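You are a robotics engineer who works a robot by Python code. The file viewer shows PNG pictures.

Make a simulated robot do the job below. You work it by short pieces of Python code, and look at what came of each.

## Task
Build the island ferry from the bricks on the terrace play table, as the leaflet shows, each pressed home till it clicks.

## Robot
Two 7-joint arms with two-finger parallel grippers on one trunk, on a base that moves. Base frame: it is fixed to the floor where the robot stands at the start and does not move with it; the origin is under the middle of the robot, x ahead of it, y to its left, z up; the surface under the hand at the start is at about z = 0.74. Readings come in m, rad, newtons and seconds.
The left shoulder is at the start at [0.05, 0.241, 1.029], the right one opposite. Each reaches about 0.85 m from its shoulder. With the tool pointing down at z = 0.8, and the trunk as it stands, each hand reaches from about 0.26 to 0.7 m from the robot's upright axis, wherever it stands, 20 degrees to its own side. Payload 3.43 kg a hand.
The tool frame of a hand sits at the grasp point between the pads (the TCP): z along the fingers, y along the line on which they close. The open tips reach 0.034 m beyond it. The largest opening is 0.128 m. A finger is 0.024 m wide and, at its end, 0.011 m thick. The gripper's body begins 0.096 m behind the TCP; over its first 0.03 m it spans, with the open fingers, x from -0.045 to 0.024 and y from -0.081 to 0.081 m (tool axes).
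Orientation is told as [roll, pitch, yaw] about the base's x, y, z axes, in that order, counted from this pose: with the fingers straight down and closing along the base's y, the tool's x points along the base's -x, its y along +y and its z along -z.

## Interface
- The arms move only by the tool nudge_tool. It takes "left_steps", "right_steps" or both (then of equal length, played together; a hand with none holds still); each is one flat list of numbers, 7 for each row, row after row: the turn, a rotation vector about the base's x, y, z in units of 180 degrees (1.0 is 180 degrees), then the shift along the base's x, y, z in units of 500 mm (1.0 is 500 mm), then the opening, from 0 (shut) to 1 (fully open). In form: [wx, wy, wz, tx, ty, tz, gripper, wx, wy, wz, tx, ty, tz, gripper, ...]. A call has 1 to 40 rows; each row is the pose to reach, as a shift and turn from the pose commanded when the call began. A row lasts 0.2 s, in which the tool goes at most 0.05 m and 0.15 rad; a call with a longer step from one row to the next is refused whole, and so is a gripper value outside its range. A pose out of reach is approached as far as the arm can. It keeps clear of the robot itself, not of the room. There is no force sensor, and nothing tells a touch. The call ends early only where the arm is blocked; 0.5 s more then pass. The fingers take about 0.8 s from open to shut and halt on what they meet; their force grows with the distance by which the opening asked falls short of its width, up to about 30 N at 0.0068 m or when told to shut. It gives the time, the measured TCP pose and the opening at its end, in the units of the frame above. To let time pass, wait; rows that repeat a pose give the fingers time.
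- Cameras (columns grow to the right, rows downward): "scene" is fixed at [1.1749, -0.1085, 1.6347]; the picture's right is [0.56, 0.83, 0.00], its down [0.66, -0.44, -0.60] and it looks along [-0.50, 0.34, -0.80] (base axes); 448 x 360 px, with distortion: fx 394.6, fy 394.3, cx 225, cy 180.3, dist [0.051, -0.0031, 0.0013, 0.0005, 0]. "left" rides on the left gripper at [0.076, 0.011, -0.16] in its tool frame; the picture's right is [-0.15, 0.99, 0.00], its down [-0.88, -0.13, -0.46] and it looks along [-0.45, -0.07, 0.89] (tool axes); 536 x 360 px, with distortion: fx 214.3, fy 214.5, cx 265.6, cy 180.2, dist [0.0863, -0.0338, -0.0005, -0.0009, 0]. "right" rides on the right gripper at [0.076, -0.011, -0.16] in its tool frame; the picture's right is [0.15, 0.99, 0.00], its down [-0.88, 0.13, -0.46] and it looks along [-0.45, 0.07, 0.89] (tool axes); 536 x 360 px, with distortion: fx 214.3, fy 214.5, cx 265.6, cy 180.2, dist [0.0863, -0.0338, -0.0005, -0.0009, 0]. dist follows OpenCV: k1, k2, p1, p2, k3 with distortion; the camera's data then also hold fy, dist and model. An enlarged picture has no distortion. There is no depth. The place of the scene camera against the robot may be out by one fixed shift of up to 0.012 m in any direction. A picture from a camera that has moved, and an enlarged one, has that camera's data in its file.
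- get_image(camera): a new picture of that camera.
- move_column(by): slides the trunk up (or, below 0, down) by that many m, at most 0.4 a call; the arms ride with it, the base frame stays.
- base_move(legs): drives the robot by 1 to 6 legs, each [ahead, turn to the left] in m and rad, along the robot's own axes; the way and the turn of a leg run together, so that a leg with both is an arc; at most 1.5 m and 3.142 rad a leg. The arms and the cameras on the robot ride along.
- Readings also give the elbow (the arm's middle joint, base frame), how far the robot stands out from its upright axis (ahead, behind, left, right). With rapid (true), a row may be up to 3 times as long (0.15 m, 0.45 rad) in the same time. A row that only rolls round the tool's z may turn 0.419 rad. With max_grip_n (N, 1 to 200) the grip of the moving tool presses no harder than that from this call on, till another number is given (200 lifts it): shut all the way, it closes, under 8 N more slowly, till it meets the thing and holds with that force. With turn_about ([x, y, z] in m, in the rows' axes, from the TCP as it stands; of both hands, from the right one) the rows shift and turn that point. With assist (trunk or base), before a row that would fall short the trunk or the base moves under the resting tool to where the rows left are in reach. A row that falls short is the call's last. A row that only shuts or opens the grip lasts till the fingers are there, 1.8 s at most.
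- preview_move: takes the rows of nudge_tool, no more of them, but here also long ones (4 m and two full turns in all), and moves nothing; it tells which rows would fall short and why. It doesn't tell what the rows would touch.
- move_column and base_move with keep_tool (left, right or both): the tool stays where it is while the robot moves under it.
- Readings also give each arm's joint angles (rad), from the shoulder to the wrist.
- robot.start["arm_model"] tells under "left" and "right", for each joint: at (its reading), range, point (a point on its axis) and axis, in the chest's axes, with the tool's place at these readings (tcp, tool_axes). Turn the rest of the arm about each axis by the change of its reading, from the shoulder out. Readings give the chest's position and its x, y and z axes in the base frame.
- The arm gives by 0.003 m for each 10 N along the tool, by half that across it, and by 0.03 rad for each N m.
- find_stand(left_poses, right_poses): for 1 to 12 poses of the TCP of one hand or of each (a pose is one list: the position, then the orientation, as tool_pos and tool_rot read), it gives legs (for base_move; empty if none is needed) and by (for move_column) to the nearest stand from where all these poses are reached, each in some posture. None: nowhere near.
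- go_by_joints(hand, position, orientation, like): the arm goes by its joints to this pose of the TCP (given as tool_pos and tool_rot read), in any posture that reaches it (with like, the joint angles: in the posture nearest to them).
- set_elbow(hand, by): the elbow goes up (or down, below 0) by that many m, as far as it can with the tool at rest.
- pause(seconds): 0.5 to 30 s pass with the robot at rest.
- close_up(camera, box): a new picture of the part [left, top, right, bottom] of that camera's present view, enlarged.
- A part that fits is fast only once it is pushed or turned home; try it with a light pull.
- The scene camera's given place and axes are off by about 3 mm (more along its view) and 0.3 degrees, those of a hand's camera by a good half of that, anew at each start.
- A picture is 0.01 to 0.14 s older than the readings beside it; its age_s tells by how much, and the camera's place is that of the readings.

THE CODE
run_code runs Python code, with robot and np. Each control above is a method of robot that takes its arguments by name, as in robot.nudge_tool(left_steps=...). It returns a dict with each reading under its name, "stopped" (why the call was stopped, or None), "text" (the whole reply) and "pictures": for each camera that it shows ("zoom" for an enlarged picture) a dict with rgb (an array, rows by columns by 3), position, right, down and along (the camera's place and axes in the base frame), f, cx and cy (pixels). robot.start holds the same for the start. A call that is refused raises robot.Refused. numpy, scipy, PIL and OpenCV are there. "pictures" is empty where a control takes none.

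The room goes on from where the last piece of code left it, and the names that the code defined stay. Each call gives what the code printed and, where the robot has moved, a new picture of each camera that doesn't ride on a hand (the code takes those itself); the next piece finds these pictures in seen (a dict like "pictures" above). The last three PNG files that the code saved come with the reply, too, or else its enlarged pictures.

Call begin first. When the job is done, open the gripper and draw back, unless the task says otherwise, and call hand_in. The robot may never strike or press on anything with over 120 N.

Request:
begin()

```text
The code runs in /workdir/runs/start0.
t: 0.0
left_tool_pos: [0.33, 0.2915, 1.0238]
left_tool_rot: [0.001, 0.0, 0.003]
left_finger_gap: 0.1281
left_joint angles: [-0.15, 2.241, 0.642, 1.984, 2.347, -1.639, 0.717]
left_elbow: [0.0973, 0.4758, 1.2264]
right_tool_pos: [0.4386, -0.0474, 0.9998]
right_tool_rot: [0.001, 0.001, 0.001]
right_finger_gap: 0.1277
right_joint angles: [1.798, 0.257, -1.201, 1.466, -1.379, 2.011, -1.848]
right_elbow: [0.3412, -0.3029, 1.1054]
trunk travel left (down, up): [-0.2, 0.201]
robot x, y, heading: [-0.0032, 0.0006, 0.0]
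stands out: [0.483, 0.28, 0.551, 0.37]
chest position: [-0.0005, 0.0007, 1.03]
chest axes: [[1.0, 0.0, 0.0], [0.0, 1.0, 0.0], [0.0, 0.0, 1.0]]
at 0 s; pictures: scene
```

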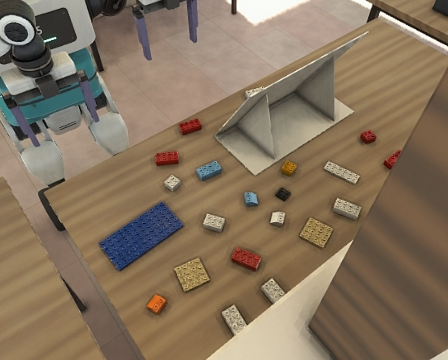

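```python
from PIL import Image
import cv2, json
print(robot.start.keys())
print(robot.start['arm_model'])
def save(p,name,scale=1):
    im=Image.fromarray(np.array(p['rgb']).astype(np.uint8))
    if scale!=1: im=im.resize((int(im.width*scale),int(im.height*scale)),Image.LANCZOS)
    im.save(name)
for c in ['left','right','scene']:
    r=robot.get_image(camera=c)
    p=r['pictures'][c]
    print({k:v for k,v in p.items() if k!='rgb'})
    save(p,c+'.png',2)
```

```text
dict_keys(['stopped', 'text', 't', 'left_tool_pos', 'left_tool_rot', 'left_finger_gap', 'left_joint angles', 'left_elbow', 'right_tool_pos', 'right_tool_rot', 'right_finger_gap', 'right_joint angles', 'right_elbow', 'trunk travel left (down, up)', 'robot x, y, heading', 'stands out', 'chest position', 'chest axes', 'pictures', 'arm_model'])
{'left': {'at': [-0.1508, 2.2403, 0.64176, 1.98514, 2.34834, -1.63817, 0.71803], 'range': [[-1.15192, 2.96706], [-0.40143, 2.56563], [-2.56563, 2.56563], [0.03491, 2.51327], [-2.86234, 2.86234], [-2.00713, 2.00713], [-3.00197, 3.00197]], 'point': [[0.05, 0.1767, 0.0], [0.05, 0.2411, 0.0], [0.0587, 0.3141, 0.0571], [0.0961, 0.4768, 0.1971], [0.177, 0.4252, 0.2176], [0.3304, 0.2914, 0.2314], [0.3304, 0.2914, 0.1764]], 'axis': [[0.0, -1.0, 0.0], [0.9887, 0.0, -0.1502], [-0.0932, -0.7841, -0.6136], [0.4975, 0.4972, -0.7109], [-0.752, 0.6557, -0.0676], [-0.6572, -0.7537, -0.0002], [-0.0004, 0.0001, 1.0]], 'slides': [False, False, False, False, False, False, False], 'tcp': [0.3305, 0.2914, -0.0046], 'tool_axes': [[-1.0, -0.001, -0.0004], [-0.001, 1.0, -0.0001], [0.0004, -0.0001, -1.0]]}, 'right': {'at': [1.79717, 0.25709, -1.20131, 1.46643, -1.37846, 2.00992, -1.84761], 'range': [[-1.15192, 2.96706], [-0.40143, 2.56563], [-2.56563, 2.56563], [0.03491, 2.51327], [-2.86234, 2.86234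], [-2.00713, 2.00713], [-3.00197, 3.00197]], 'point': [[0.05, -0.1768, 0.0], [0.05, -0.2412, 0.0], [0.1376, -0.2648, 0.0202], [0.3452, -0.3019, 0.0754], [0.3873, -0.2253, 0.1197], [0.4378, -0.0477, 0.2066], [0.4379, -0.0477, 0.1516]], 'axis': [[0.0, -1.0, 0.0], [0.2244, 0.0, -0.9745], [0.9425, -0.2542, 0.2171], [-0.2988, -0.3493, 0.8881], [0.2474, 0.8704, 0.4256], [-0.9618, 0.2737, -0.0007], [0.0008, 0.0003, -1.0]], 'slides': [False, False, False, False, False, False, False], 'tcp': [0.438, -0.0477, -0.0294], 'tool_axes': [[-1.0, 0.0004, -0.0008], [0.0004, 1.0, 0.0003], [0.0008, 0.0003, -1.0]]}}
{'position': array([0.256 , 0.3029, 1.1848]), 'right': array([ 0.1447,  0.9895, -0.0012]), 'down': array([ 0.8809, -0.1283,  0.4556]), 'along': array([ 0.4506, -0.0671, -0.8901]), 'f': 214.3, 'cx': 265.6, 'cy': 180.2, 'fy': 214.5, 'dist': array([ 0.0863, -0.0338, -0.0005, -0.0009,  0.    ]), 'model': 'radial', 'age_s': 0.03}
{'position': array([ 0.3613, -0.0589,  1.1588]), 'right': array([-1.460e-01,  9.893e-01,  4.000e-04]), 'down': array([0.8799, 0.1297, 0.457 ]), 'along': array([ 0.4521,  0.0672, -0.8895]), 'f': 214.3, 'cx': 265.6, 'cy': 180.2, 'fy': 214.5, 'dist': array([ 0.0863, -0.0338, -0.0005, -0.0009,  0.    ]), 'model': 'radial', 'age_s': 0.035}
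{'position': array([ 1.1749, -0.1085,  1.6347]), 'right': array([0.5563, 0.831 , 0.    ]), 'down': array([ 0.6631, -0.4439, -0.6027]), 'along': array([-0.5008,  0.3353, -0.798 ]), 'f': 394.6, 'cx': 225.0, 'cy': 180.3, 'fy': 394.3, 'dist': array([ 0.051 , -0.0031,  0.0013,  0.0005,  0.    ]), 'model': 'radial', 'age_s': 0.039}
at 0 s; pictures: left.png, right.png, scene.png
```

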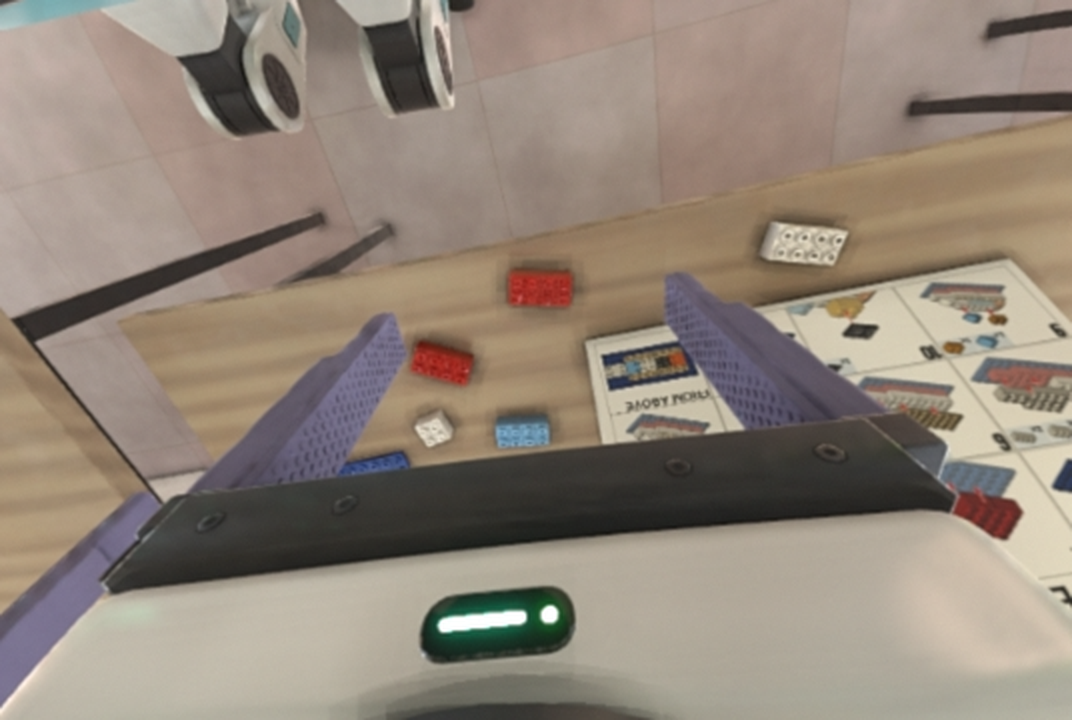

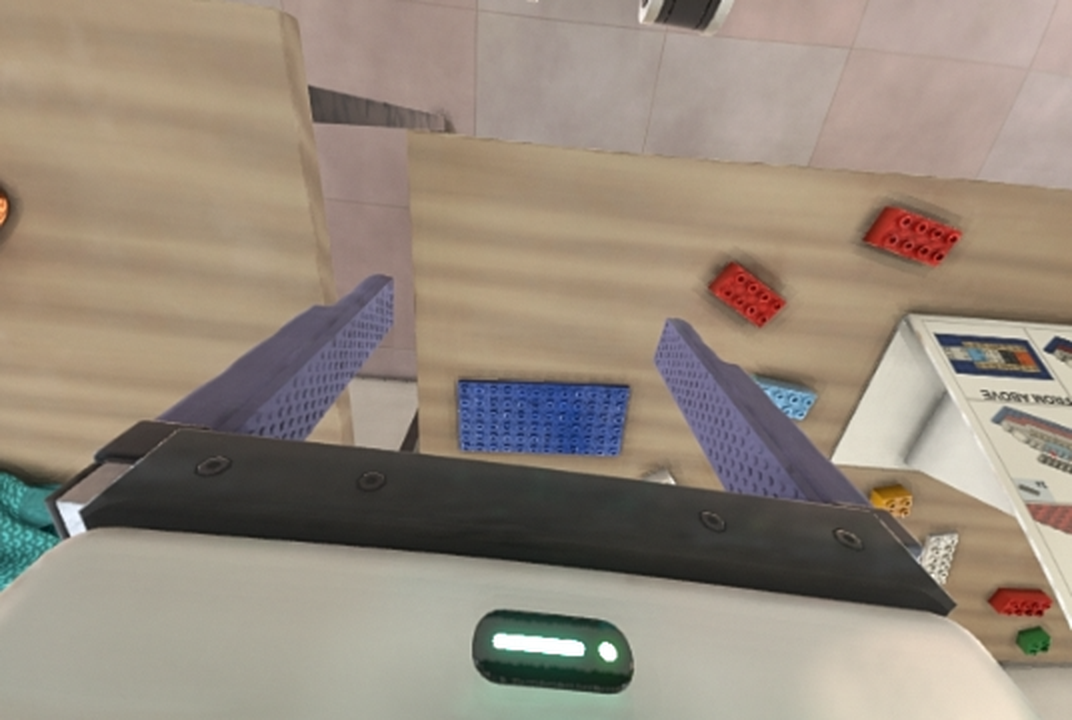

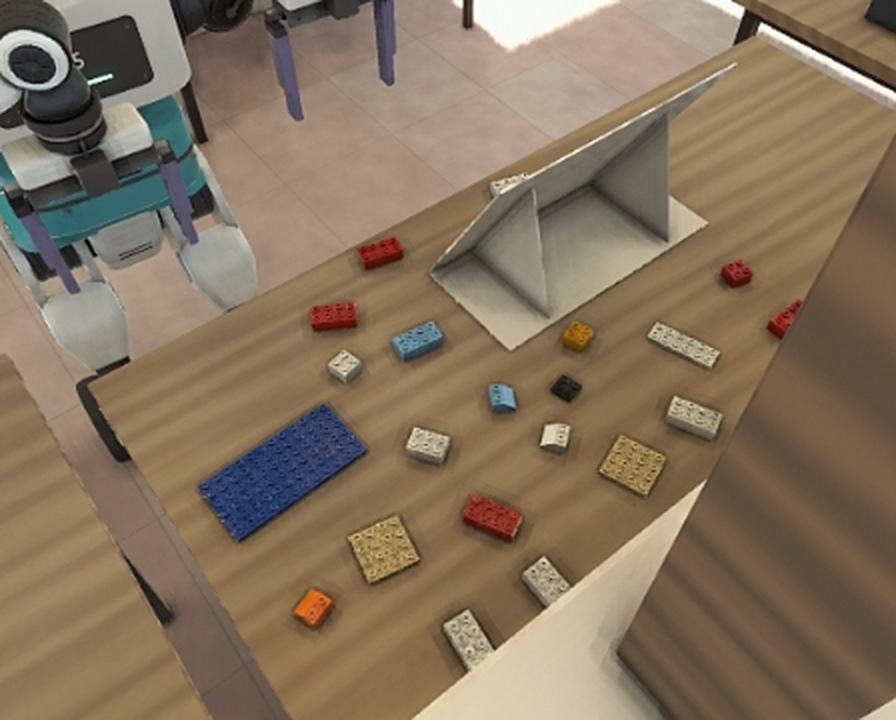

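```python
from scipy.spatial.transform import Rotation as Rot
R0=np.diag([-1.,1,-1])
def rpy2R(rpy): return Rot.from_euler('xyz',rpy).as_matrix()@R0
def R2rpy(R): return Rot.from_matrix(R@R0.T).as_euler('xyz')
def Kof(p): return np.array([[p['f'],0,p['cx']],[0,p.get('fy',p['f']),p['cy']],[0,0,1.]])
def Dof(p): return np.array(p.get('dist',np.zeros(5)) if p.get('dist',None) is not None else np.zeros(5),float)
def Rc(p):
    M=np.array([p['right'],p['down'],p['along']],float).T
    u,s,vt=np.linalg.svd(M); return u@vt
def ray(p,uv):
    n=cv2.undistortPoints(np.array(uv,float).reshape(-1,1,2),Kof(p),Dof(p)).reshape(-1,2)
    d=np.c_[n,np.ones(len(n))]@Rc(p).T
    return d/np.linalg.norm(d,axis=1)[:,None]
def onz(p,uv,z):
    d=ray(p,uv); o=np.array(p['position'])
    t=(z-o[2])/d[:,2]
    return o+d*t[:,None]
def proj(p,X):
    X=np.array(X,float).reshape(-1,3)
    Xc=(X-np.array(p['position']))@Rc(p)
    uv,_=cv2.projectPoints(Xc,np.zeros(3),np.zeros(3),Kof(p),Dof(p))
    return uv.reshape(-1,2)
def tri(obs):
    A=np.zeros((3,3));b=np.zeros(3)
    for p,uv in obs:
        d=ray(p,uv)[0];o=np.array(p['position']);M=np.eye(3)-np.outer(d,d);A+=M;b+=M@o
    X=np.linalg.solve(A,b)
    return X,[np.round(proj(p,X)[0]-uv,1) for p,uv in obs]
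def grab(c): return robot.get_image(camera=c)['pictures'][c]
np.set_printoptions(precision=4,suppress=True,linewidth=150)
S0=grab('scene');L0=grab('left');Rr0=grab('right')
print(onz(S0,np.array([[198,487],[325,404],[367,451],[238,539]])/2,0.745))
print(onz(Rr0,np.array([[459,380],[629,385],[622,455],[459,451]])/2,0.745))
print(tri([(S0,np.array([198,487])/2),(Rr0,np.array([459,380])/2)]))
print(tri([(S0,np.array([325,404])/2),(Rr0,np.array([629,385])/2)]))
print('leaflet base',onz(S0,np.array([[431,273],[510,350],[708,224]])/2,0.74))
print(onz(L0,np.array([[587,340],[1008,259]])/2,0.74))
print('table',onz(S0,np.array([[90,381],[760,38],[290,718],[415,718],[705,480]])/2,0.74))
for y in np.arange(.4,.7,.05):pass
d=ray(S0,np.array([737,64])/2)[0]
for z in [0.85,0.9,0.95,1.0]: print(onz(S0,np.array([737,64])/2,z))
```

```text
[[ 0.6057 -0.1075  0.745 ]
 [ 0.5835  0.0836  0.745 ]
 [ 0.6789  0.0939  0.745 ]
 [ 0.6979 -0.0954  0.745 ]]
[[ 0.6074 -0.1032  0.745 ]
 [ 0.5862  0.0846  0.745 ]
 [ 0.6832  0.1003  0.745 ]
 [ 0.7061 -0.096   0.745 ]]
(array([ 0.6067, -0.1053,  0.7461]), [array([ 0.9, -0.4]), array([-1. , -0.2])])
(array([0.5849, 0.0835, 0.7473]), [array([ 0.1, -0.1]), array([-0.2, -0. ])])
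leaflet base [[0.4554 0.3377 0.74  ]
 [0.6454 0.3496 0.74  ]
 [0.615  0.7699 0.74  ]]
[[0.4646 0.3359 0.74  ]
 [0.438  0.7542 0.74  ]]
table [[ 0.3659 -0.165   0.74  ]
 [ 0.2829  1.2394  0.74  ]
 [ 0.9102 -0.1333  0.74  ]
 [ 0.9836 -0.0248  0.74  ]
 [ 0.9506  0.4304  0.74  ]]
[[0.4262 0.9833 0.85  ]]
[[0.4739 0.9137 0.9   ]]
[[0.5216 0.8441 0.95  ]]
[[0.5693 0.7746 1.    ]]
at 0 s; pictures: none, as the robot has not moved
```

```python
ST=dict(robot.start)
GR={'left':1.0,'right':1.0}
def upd(r):
    for k,v in r.items():
        if k not in('pictures',): ST[k]=v
    return r
def pose(h): return np.array(ST[h+'_tool_pos'],float),rpy2R(ST[h+'_tool_rot'])
def rows_to(h,pos=None,R=None,g=None,step=0.04,rstep=0.12,hold=0):
    p0,Ra=pose(h)
    dp=np.zeros(3) if pos is None else np.array(pos,float)-p0
    w=np.zeros(3) if R is None else Rot.from_matrix(R@Ra.T).as_rotvec()
    n=int(max(1,np.ceil(np.linalg.norm(dp)/step),np.ceil(np.linalg.norm(w)/rstep)))
    g=GR[h] if g is None else g
    rows=[list(w*(i/n)/np.pi)+list(dp*(i/n)/0.5)+[g] for i in range(1,n+1)]
    rows+= [rows[-1]]*hold
    return rows
def flat(rows): return [float(x) for r in rows for x in r]
def move(h,pos=None,R=None,g=None,step=0.04,rstep=0.12,hold=0,quiet=False,**kw):
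    rows=rows_to(h,pos,R,g,step,rstep,hold)
    assert len(rows)<=40,len(rows)
    r=upd(robot.nudge_tool(**{h+'_steps':flat(rows)},**kw))
    if g is not None: GR[h]=g
    if not quiet or r['stopped']: print(h,'pos',np.array(r[h+'_tool_pos']),'rot',np.array(r[h+'_tool_rot']),'gap',r[h+'_finger_gap'],'stopped',r['stopped'])
    return r
def preview(h,pos=None,R=None):
    r=robot.preview_move(**{h+'_steps':flat(rows_to(h,pos,R))});print(r['text']);return r
Rt=rpy2R([0,-0.8,0.06])
preview('left',[0.33,0.53,1.02],Rt)
r=move('left',[0.33,0.53,1.02],Rt)
print(r['text'])
p=grab('left');Image.fromarray(p['rgb']).rotate(180).resize((1072,720),Image.LANCZOS).save('left.png')
```

```text
every row is in reach
left pos [0.3295 0.5315 1.0193] rot [-0.003 -0.799  0.062] gap 0.1281 stopped None
t: 2.4
left_tool_pos: [0.3295, 0.5315, 1.0193]
left_tool_rot: [-0.003, -0.799, 0.062]
left_finger_gap: 0.1281
left_joint angles: [-0.264, 1.127, 1.342, 2.096, 1.461, -1.883, 0.126]
left_elbow: [0.0242, 0.5284, 0.917]
right_tool_pos: [0.4387, -0.0476, 0.9998]
right_tool_rot: [0.001, 0.001, 0.001]
right_finger_gap: 0.1277
right_joint angles: [1.798, 0.258, -1.203, 1.468, -1.379, 2.009, -1.848]
right_elbow: [0.3412, -0.3029, 1.1054]
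left joints allow a turn about the tool's z of: [3.142, -2.793]
trunk travel left (down, up): [-0.2, 0.201]
robot x, y, heading: [-0.0032, 0.0006, 0.0]
stands out: [0.483, 0.28, 0.612, 0.371]
chest position: [-0.0004, 0.0005, 1.0303]
chest axes: [[1.0, 0.0, -0.0001], [0.0, 1.0, 0.0002], [0.0001, -0.0002, 1.0]]
at 2 s; pictures: scene, left.png
```

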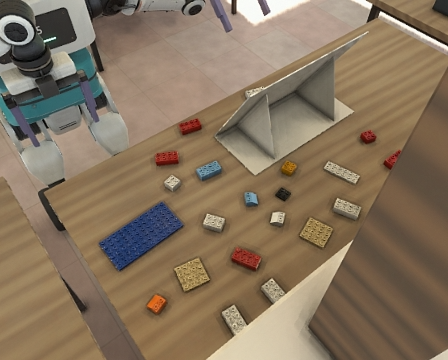

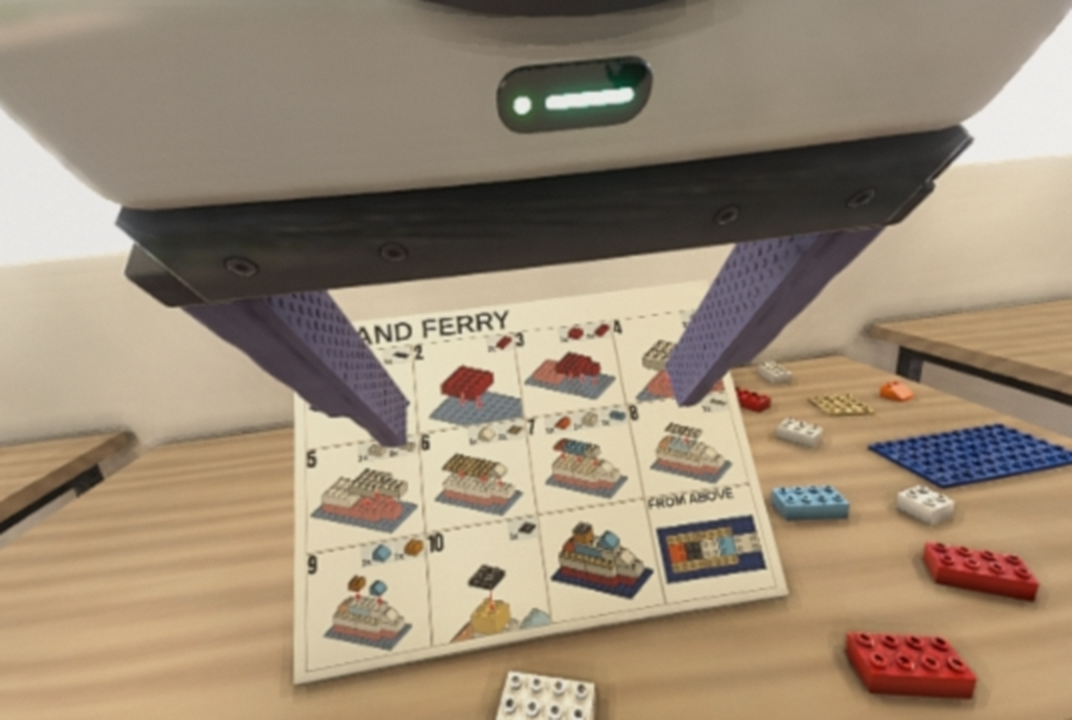

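```python
L1=grab('left')
def unrot(uv): return np.array([535.5,359.5])-np.array(uv,float)/2
print(onz(L1,[unrot([294,684]),unrot([787,593])],0.742))
Rt=rpy2R([0,-1.25,0.06])
preview('left',[0.41,0.54,1.07],Rt)
r=move('left',[0.41,0.54,1.07],Rt)
p=grab('left');L2=p;Image.fromarray(p['rgb']).rotate(180).resize((1072,720),Image.LANCZOS).save('left.png')
```

```text
[[0.4403 0.7536 0.742 ]
 [0.4688 0.333  0.742 ]]
every row is in reach
left pos [0.4104 0.5385 1.0726] rot [ 0.004 -1.249  0.056] gap 0.1281 stopped None
at 4 s; pictures: scene, left.png
```

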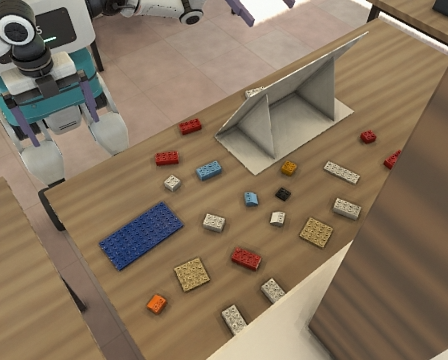

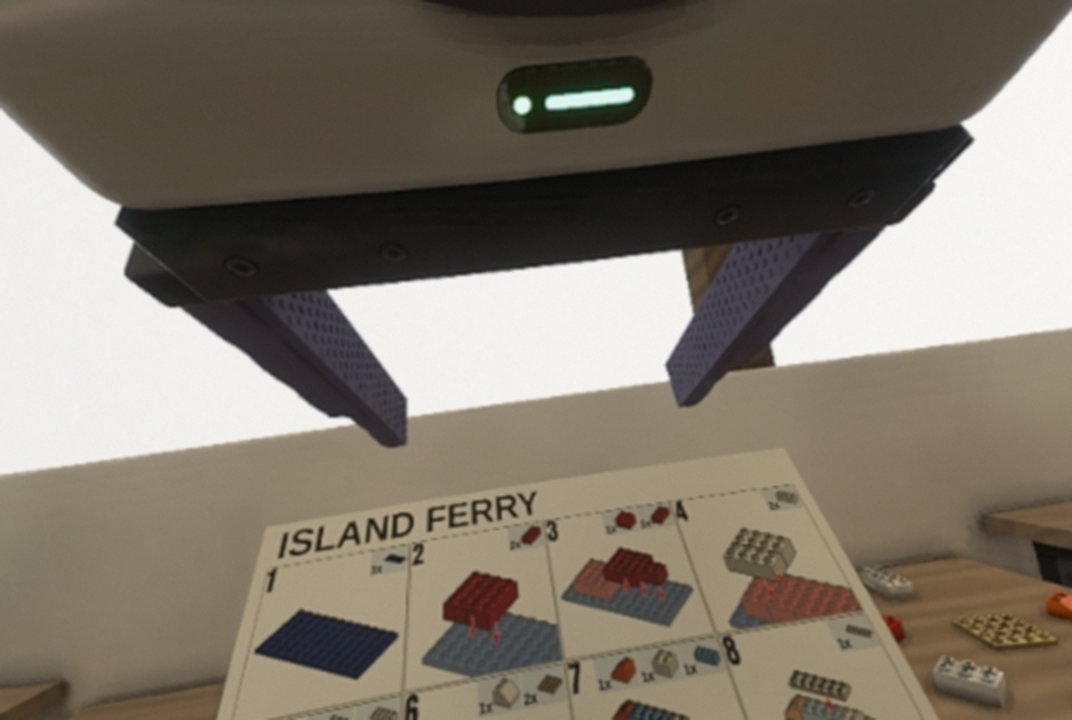

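```python
TL,e=tri([(L2,unrot([267,527])),(S0,np.array([737,64])/2)]);print(TL,e)
BL=np.array([0.4403,0.7536,0.742]);BR=np.array([0.4688,0.333,0.742])
ex=(BR-BL)/np.linalg.norm(BR-BL); up=TL-BL; up-=ex*(up@ex); H=np.linalg.norm(up); up/=H; W=np.linalg.norm(BR-BL)
print(W,H,up)
TLp=BL+up*H
print(proj(L2,[TLp,TLp+ex*W]),unrot([267,527]),unrot([783,449]))
def rect(cam,O,ex,ey,w,h,res,pic=None):
    # O top-left 3D, ex right, ey down
    pic=pic or grab(cam)
    c=proj(pic,[O,O+ex*w,O+ey*h,O+ex*w+ey*h])
    Hh,Ww=pic['rgb'].shape[:2]
    box=[max(0,c[:,0].min()-3),max(0,c[:,1].min()-3),min(Ww,c[:,0].max()+3),min(Hh,c[:,1].max()+3)]
    z=robot.close_up(camera=cam,box=[float(round(b)) for b in box])['pictures']['zoom']
    return warp(z,O,ex,ey,w,h,res),z
def warp(z,O,ex,ey,w,h,res):
    u,v=np.meshgrid(np.arange(int(w/res))*res,np.arange(int(h/res))*res)
    X=O+u.reshape(-1,1)*ex+v.reshape(-1,1)*ey
    Xc=(X-np.array(z['position']))@Rc(z)
    x=Xc[:,0]/Xc[:,2];y=Xc[:,1]/Xc[:,2];k1,k2,p1,p2,k3=Dof(z);r2=x*x+y*y
    rad=1+k1*r2+k2*r2*r2+k3*r2**3
    xd=x*rad+2*p1*x*y+p2*(r2+2*x*x);yd=y*rad+p1*(r2+2*y*y)+2*p2*x*y
    K=Kof(z)
    return cv2.remap(np.array(z['rgb']),(xd*K[0,0]+K[0,2]).reshape(u.shape).astype(np.float32),(yd*K[1,1]+K[1,2]).reshape(u.shape).astype(np.float32),cv2.INTER_CUBIC)
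def norm(im,q=99.5):
    return np.clip(im.astype(float)*250/np.percentile(im,q),0,255).astype(np.uint8)
LF=dict(O=TLp,ex=ex,ey=-up)
def panel(i,res=0.00015):
    r_,c_=divmod(i-1,4)
    O=LF['O']+LF['ex']*(0.002+c_*0.1025)+LF['ey']*(0.025+r_*0.087)
    im,z=rect('left',O,LF['ex'],LF['ey'],0.113,0.097,res)
    return norm(im),z
for i in [2,3,4]:
    im,z=panel(i);Image.fromarray(im).save(f'p{i}.png');print(z['rgb'].shape,z['f'])
```

```text
[0.5801 0.7583 1.0081] [array([1.3, 1.5]), array([-0.5,  1.1])]
0.42156447905391653 0.30060150726877277 [0.464  0.0314 0.8853]
[[406.7454  96.9511]
 [140.1933 138.2008]] [402.  96.] [144. 135.]
(357, 536, 3) 773.7
(357, 536, 3) 817.2
(357, 536, 3) 858.2
at 4 s; pictures: p2.png, p3.png, p4.png
```

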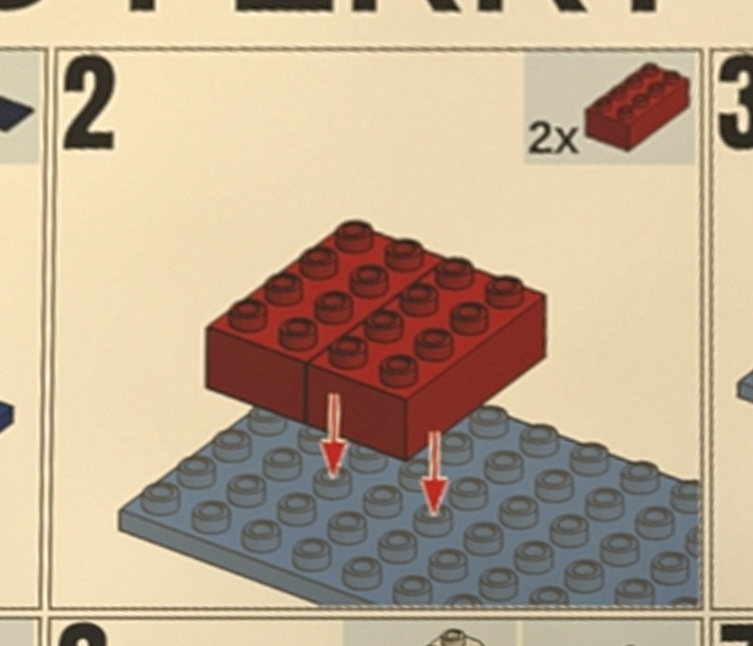

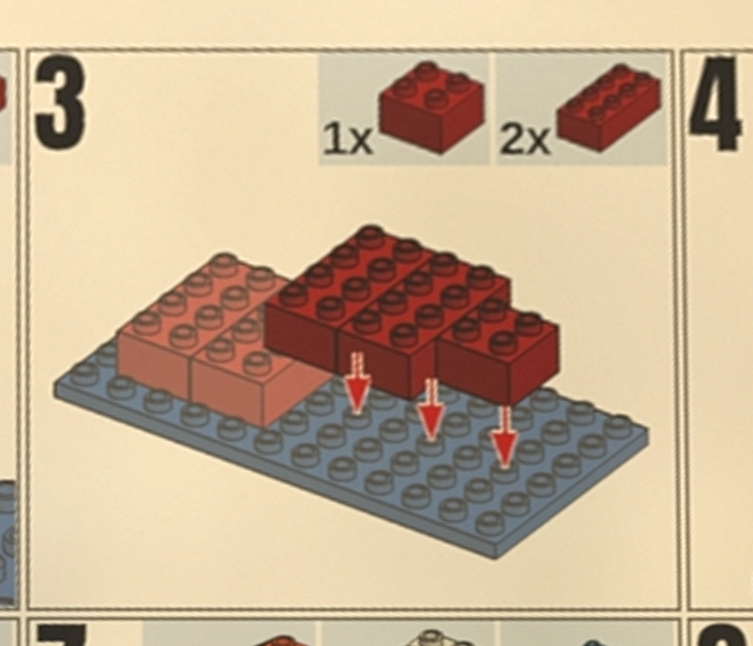

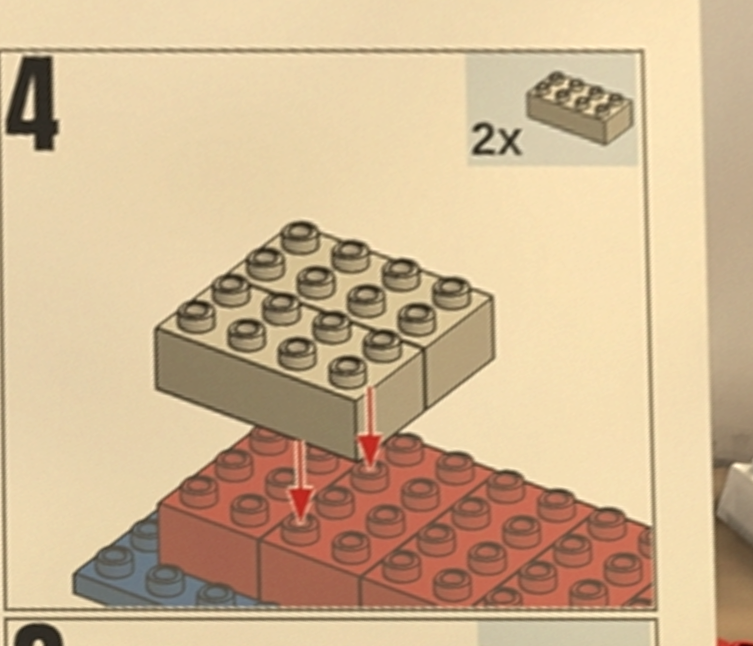

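```python
im,z=panel(1);Image.fromarray(im).save('p1.png')
Rt=rpy2R([0,-1.0,0.06])
r=move('left',[0.40,0.54,1.02],Rt)
p=grab('left');L3=p;Image.fromarray(p['rgb']).rotate(180).resize((1072,720),Image.LANCZOS).save('left.png')
im,z=panel(5);Image.fromarray(im).save('p5.png')
```

```text
left pos [0.4004 0.5409 1.0188] rot [ 0.005 -1.006  0.056] gap 0.1281 stopped None
at 5 s; pictures: scene, p1.png, left.png, p5.png
```

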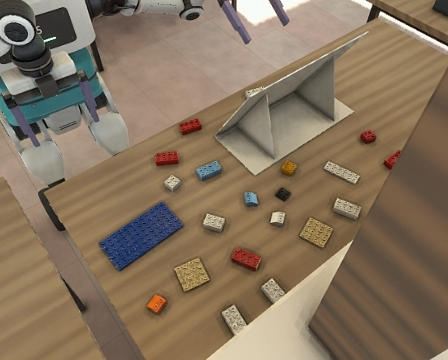

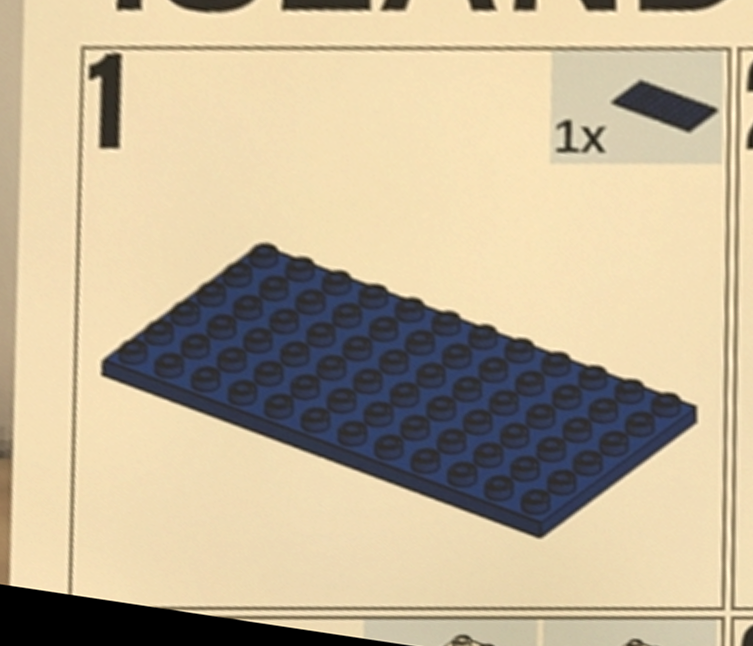

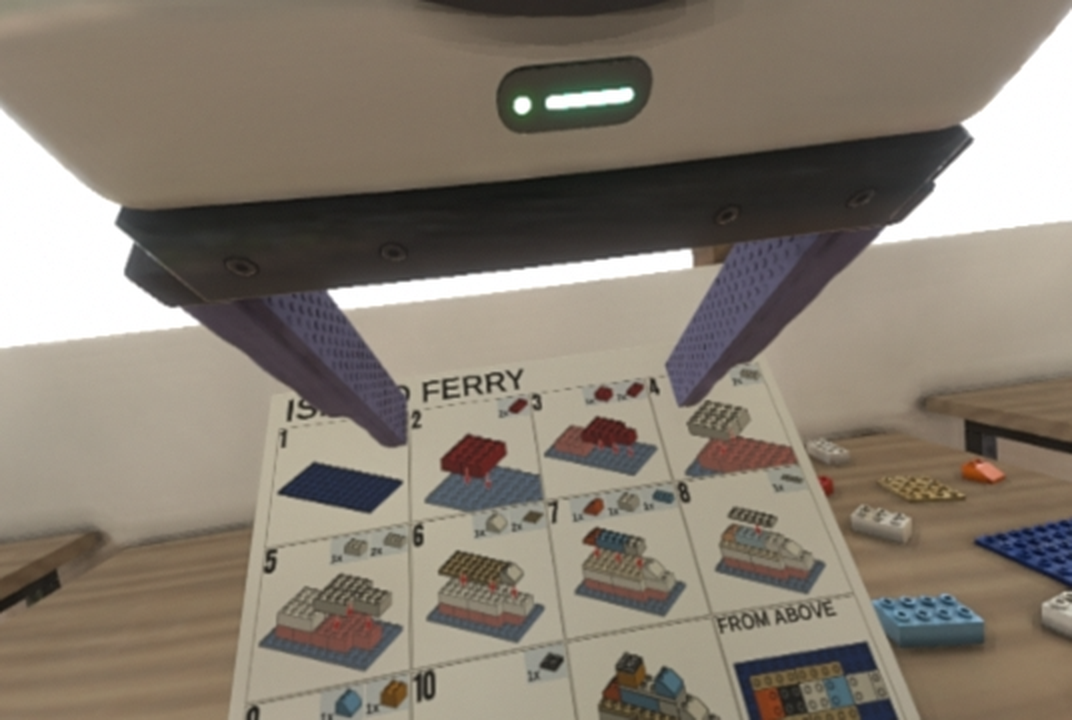

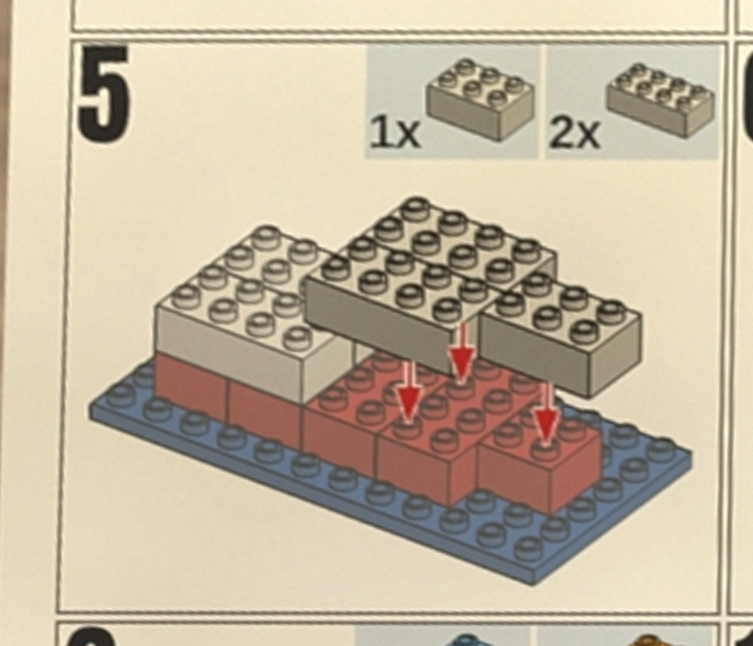

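```python
for i in [6,7,8]:
    im,z=panel(i,0.00012);Image.fromarray(im).save(f'p{i}.png');print(z['rgb'].shape,z['f'])
```

```text
(357, 536, 3) 798.8
(357, 536, 3) 838.7
(357, 536, 3) 866.8
at 5 s; pictures: p6.png, p7.png, p8.png
```

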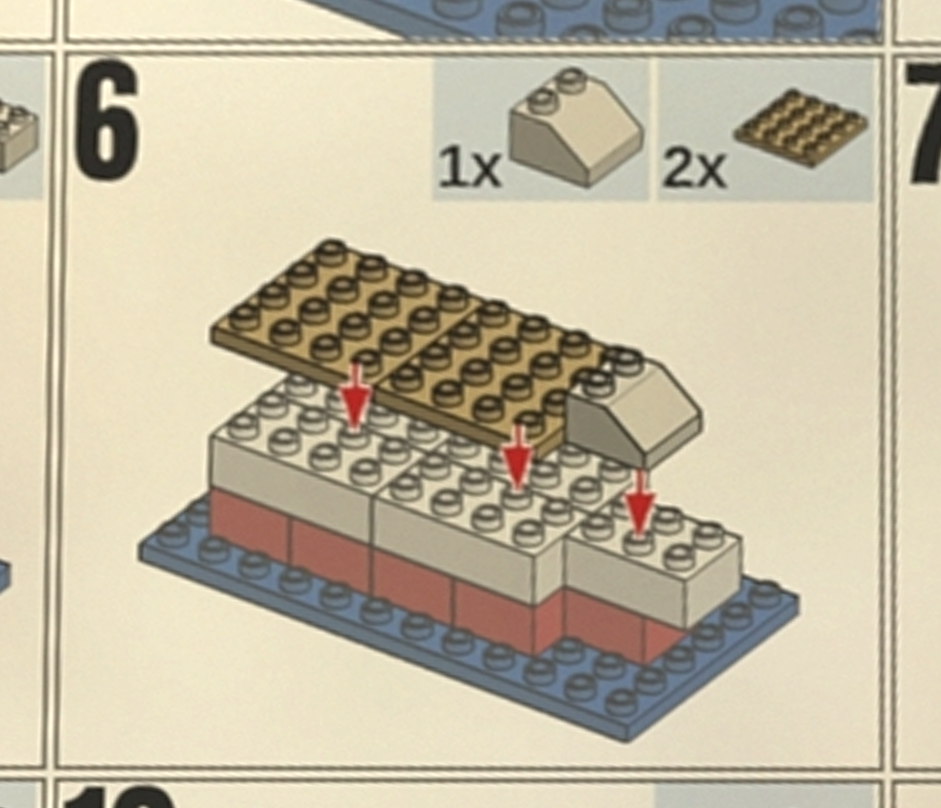

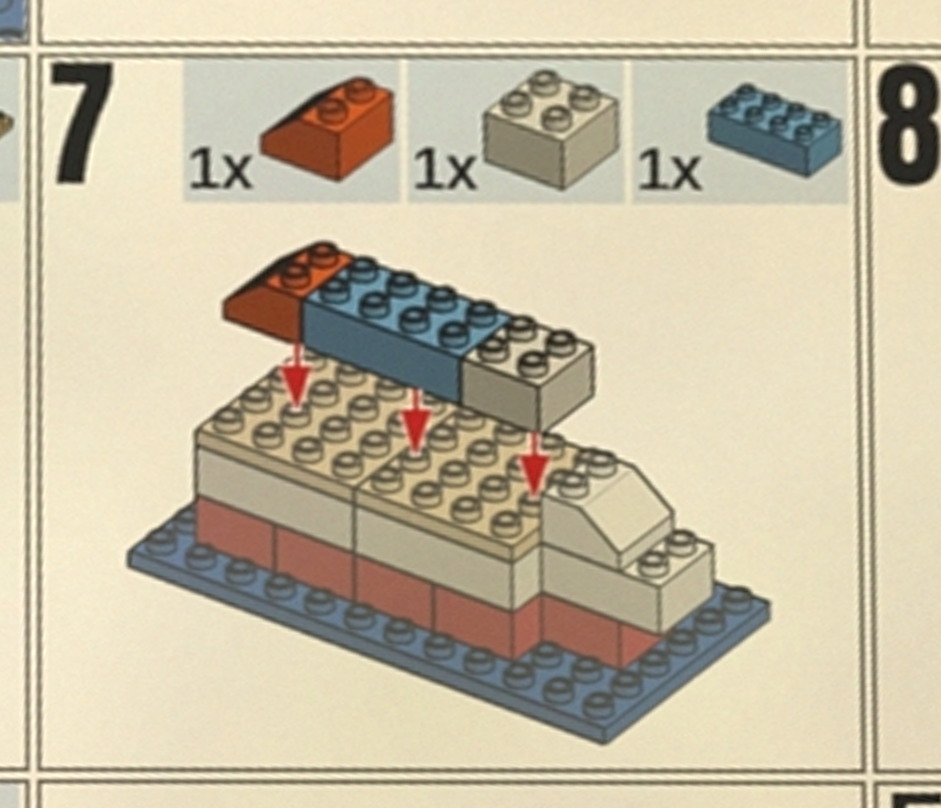

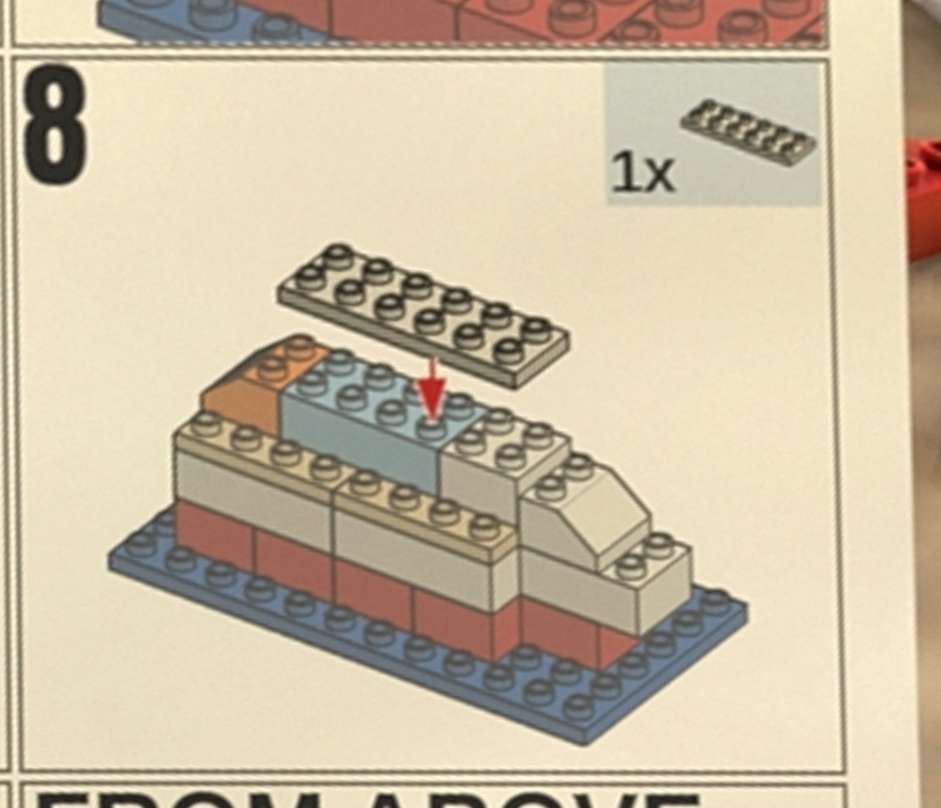

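```python
Rt=rpy2R([0,-0.85,0.06])
r=move('left',[0.37,0.54,0.955],Rt)
for i in [9,10,11]:
    im,z=panel(i,0.00012);Image.fromarray(im).save(f'p{i}.png');print(z['rgb'].shape,z['f'])
```

```text
left pos [0.37   0.5391 0.955 ] rot [ 0.003 -0.844  0.059] gap 0.1281 stopped None
(357, 536, 3) 815.9
(357, 536, 3) 861.3
(357, 536, 3) 899.2
at 5 s; pictures: scene, p9.png, p10.png, p11.png
```

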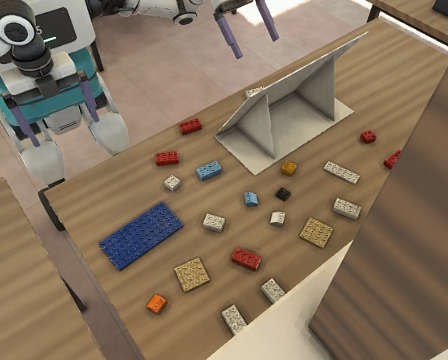

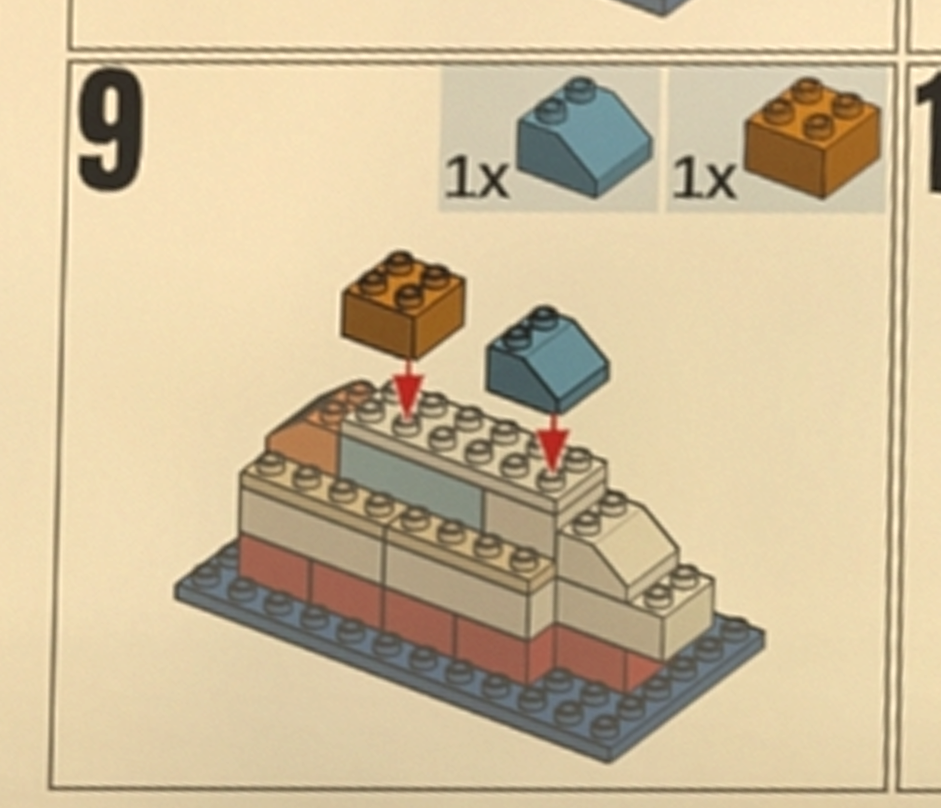

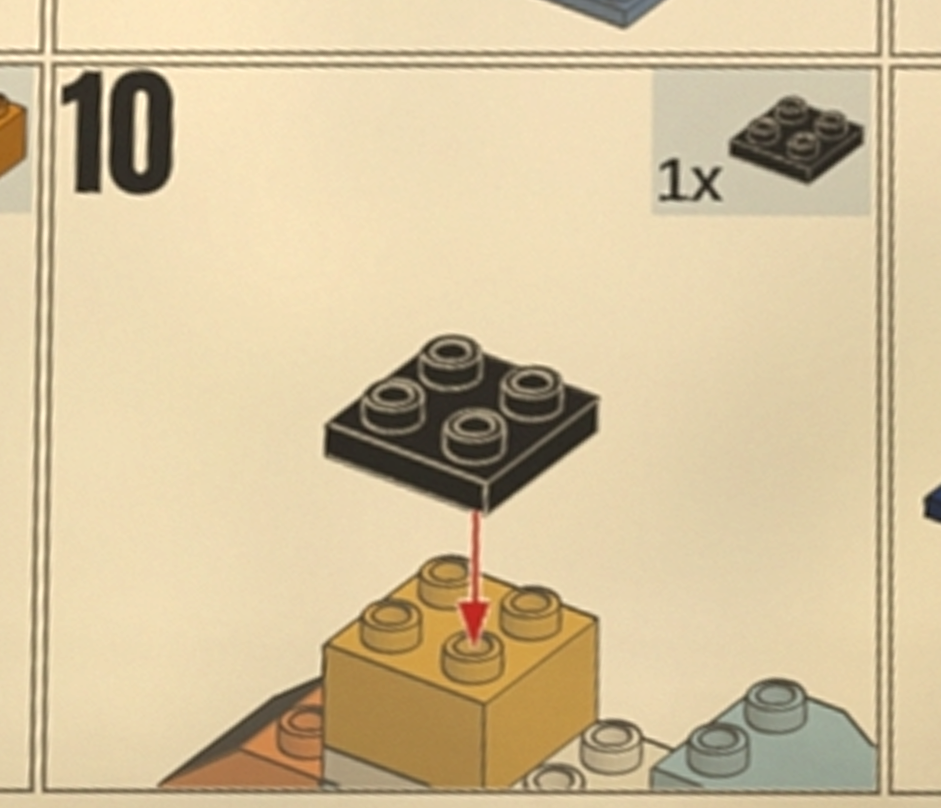

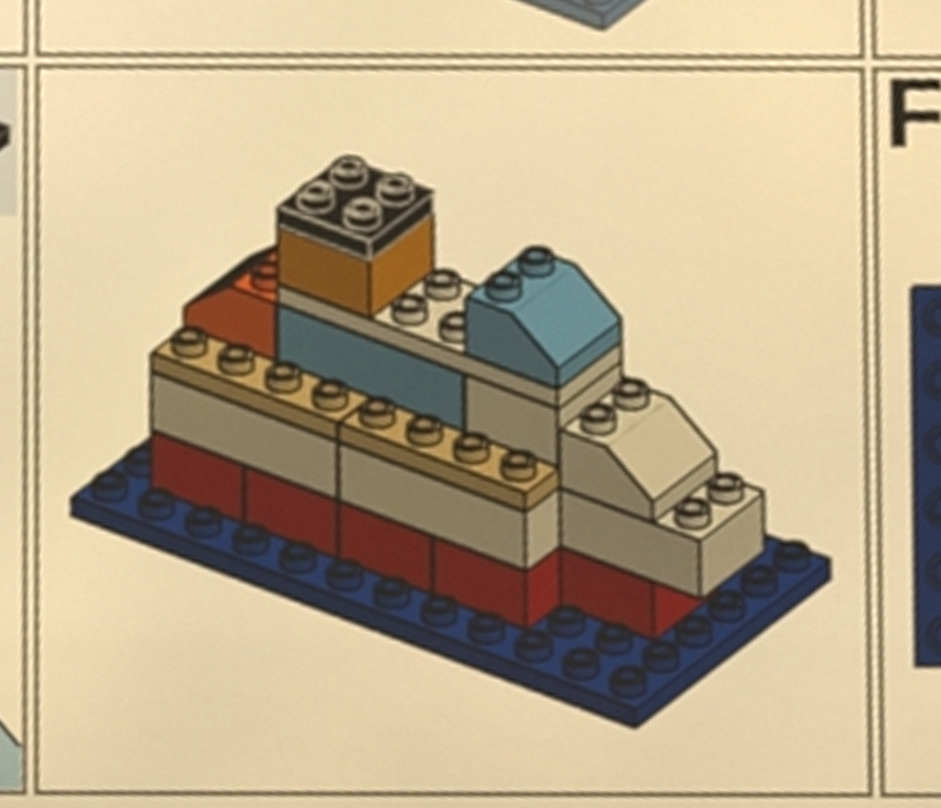

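```python
im,z=panel(12,0.00012);Image.fromarray(im).save('p12.png')
p=grab('left');L4=p;Image.fromarray(p['rgb']).rotate(180).resize((1072,720),Image.LANCZOS).save('left.png')
r=move('left',[0.33,0.50,1.06],rpy2R([0,-0.5,0.0]))
r=move('left',[0.36,0.33,1.08],rpy2R([0,0,0.0]))
```

```text
left pos [0.3302 0.5007 1.0597] rot [-0.006 -0.505 -0.002] gap 0.1281 stopped None
left pos [0.3342 0.4821 1.0624] rot [-0.007 -0.448 -0.001] gap 0.1281 stopped None
at 10 s; pictures: scene, p12.png, left.png
```

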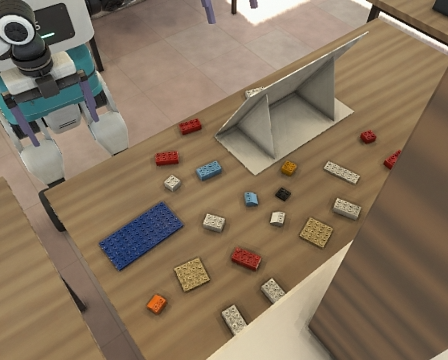

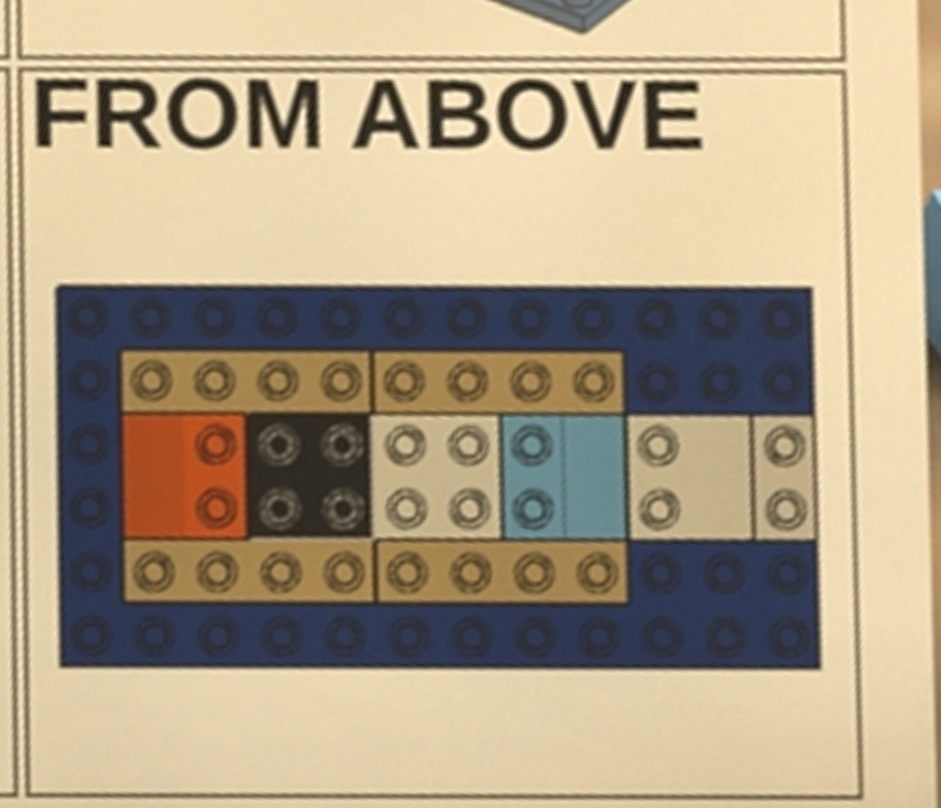

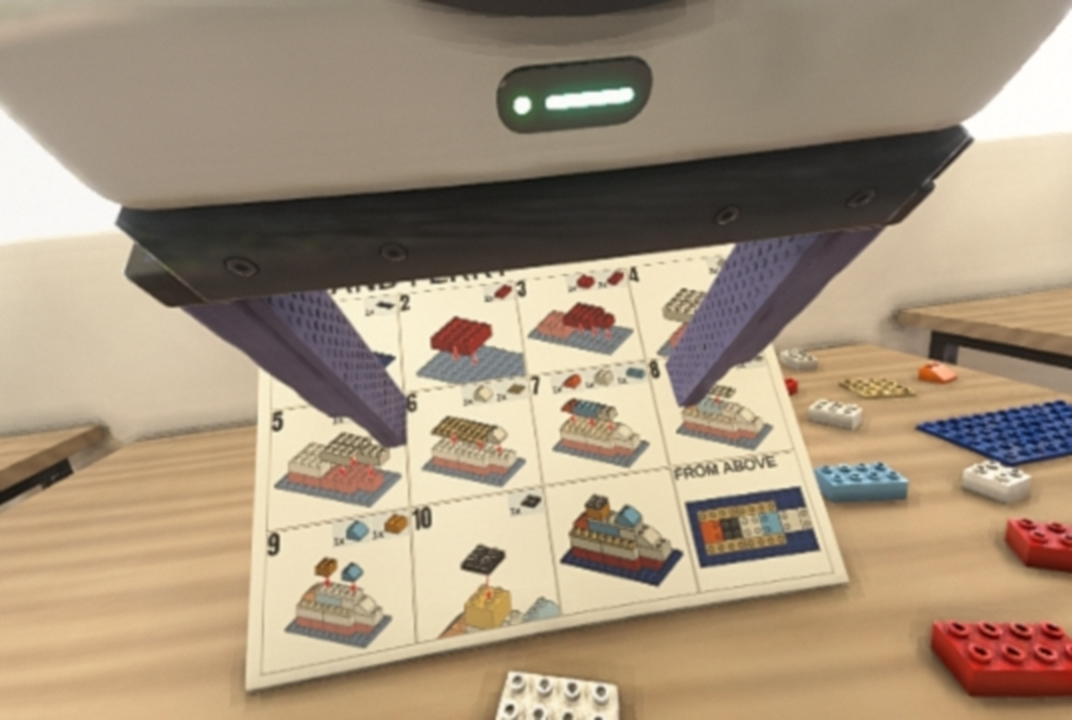

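```python
print(r['text'])
print(robot.preview_move(left_steps=flat(rows_to('left',[0.36,0.33,1.08],rpy2R([0,0,0]))))['text'])
preview('right',[0.58,0.0,1.03],rpy2R([0,-0.4,0]))
```

```text
t: 9.9
left_tool_pos: [0.3342, 0.4821, 1.0624]
left_tool_rot: [-0.007, -0.448, -0.001]
left_finger_gap: 0.1281
left_joint angles: [-0.564, 1.515, 1.477, 1.918, 1.717, -2.011, 0.328]
left_elbow: [0.0514, 0.552, 1.0419]
left hand out of reach, approached as far as the arm can: row 1 (row 1: joint 6 at its end (1 is at the shoulder); short by 0.016 m and 0.052 rad)
right_tool_pos: [0.4381, -0.0475, 0.9997]
right_tool_rot: [0.001, -0.001, 0.001]
right_finger_gap: 0.1277
right_joint angles: [1.775, 0.267, -1.213, 1.494, -1.389, 1.991, -1.841]
right_elbow: [0.3447, -0.3048, 1.1067]
left joints allow a turn about the tool's z of: [3.316, -2.618]
trunk travel left (down, up): [-0.204, 0.197]
robot x, y, heading: [-0.0032, 0.0006, 0.0]
stands out: [0.482, 0.28, 0.607, 0.373]
chest position: [-0.0003, -0.0005, 1.0405]
chest axes: [[1.0, 0.0, 0.0005], [0.0, 1.0, 0.0002], [-0.0005, -0.0002, 1.0]]
left hand would fall short: row 1, 2, 3, 4 (row 1: joint 1, 6 at its end (1 is at the shoulder); short by 0.024 m and 0.07 rad; another posture of the arm reaches the last pose; with assist the robot looks for a place from which the rows are in reach)
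every row is in reach
at 10 s; pictures: scene
```

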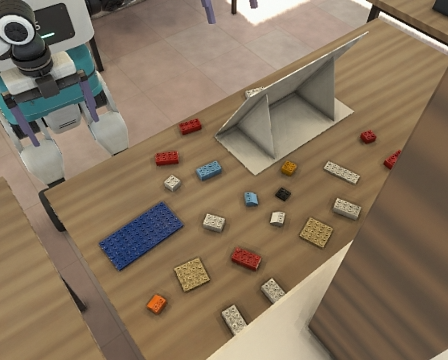

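```python
def move(h,pos=None,R=None,g=None,step=0.04,rstep=0.12,hold=0,quiet=False,**kw):
    rows=rows_to(h,pos,R,g,step,rstep,hold)
    assert len(rows)<=40,len(rows)
    r=upd(robot.nudge_tool(**{h+'_steps':flat(rows)},**kw))
    if g is not None: GR[h]=g
    r['short']=report(r)
    if not quiet or r['stopped'] or r['short']: print(h,'pos',np.array(r[h+'_tool_pos']),'rot',np.array(r[h+'_tool_rot']),'gap',r[h+'_finger_gap'],'stopped',r['stopped'])
    return r
KNOWN=('t:','left_','right_','left joints allow','right joints allow','trunk travel','robot x','stands out','chest ')
def report(r):
    ex_=[l for l in r['text'].split('\n') if l.strip() and not l.startswith(KNOWN)]
    for l in ex_: print('  !!',l)
    return any('reach' in l or 'short' in l for l in ex_)
r=upd(robot.go_by_joints(hand='left',position=[0.33,0.33,1.06],orientation=[0,0,0],like=robot.start['left_joint angles']));report(r);print(r['left_tool_pos'],r['left_joint angles'])
r=move('right',[0.62,0.0,1.05],rpy2R([0,-0.5,0]))
p=grab('right');Rr1=p;Image.fromarray(p['rgb']).rotate(180).resize((1072,720),Image.LANCZOS).save('right.png')
```

```text
[0.3309, 0.3314, 1.0593] [-0.084, 2.194, 0.595, 1.89, 2.325, -1.754, 0.614]
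right pos [ 0.6201 -0.0002  1.0493] rot [-0.003 -0.494 -0.004] gap 0.1277 stopped None
at 13 s; pictures: scene, right.png
```

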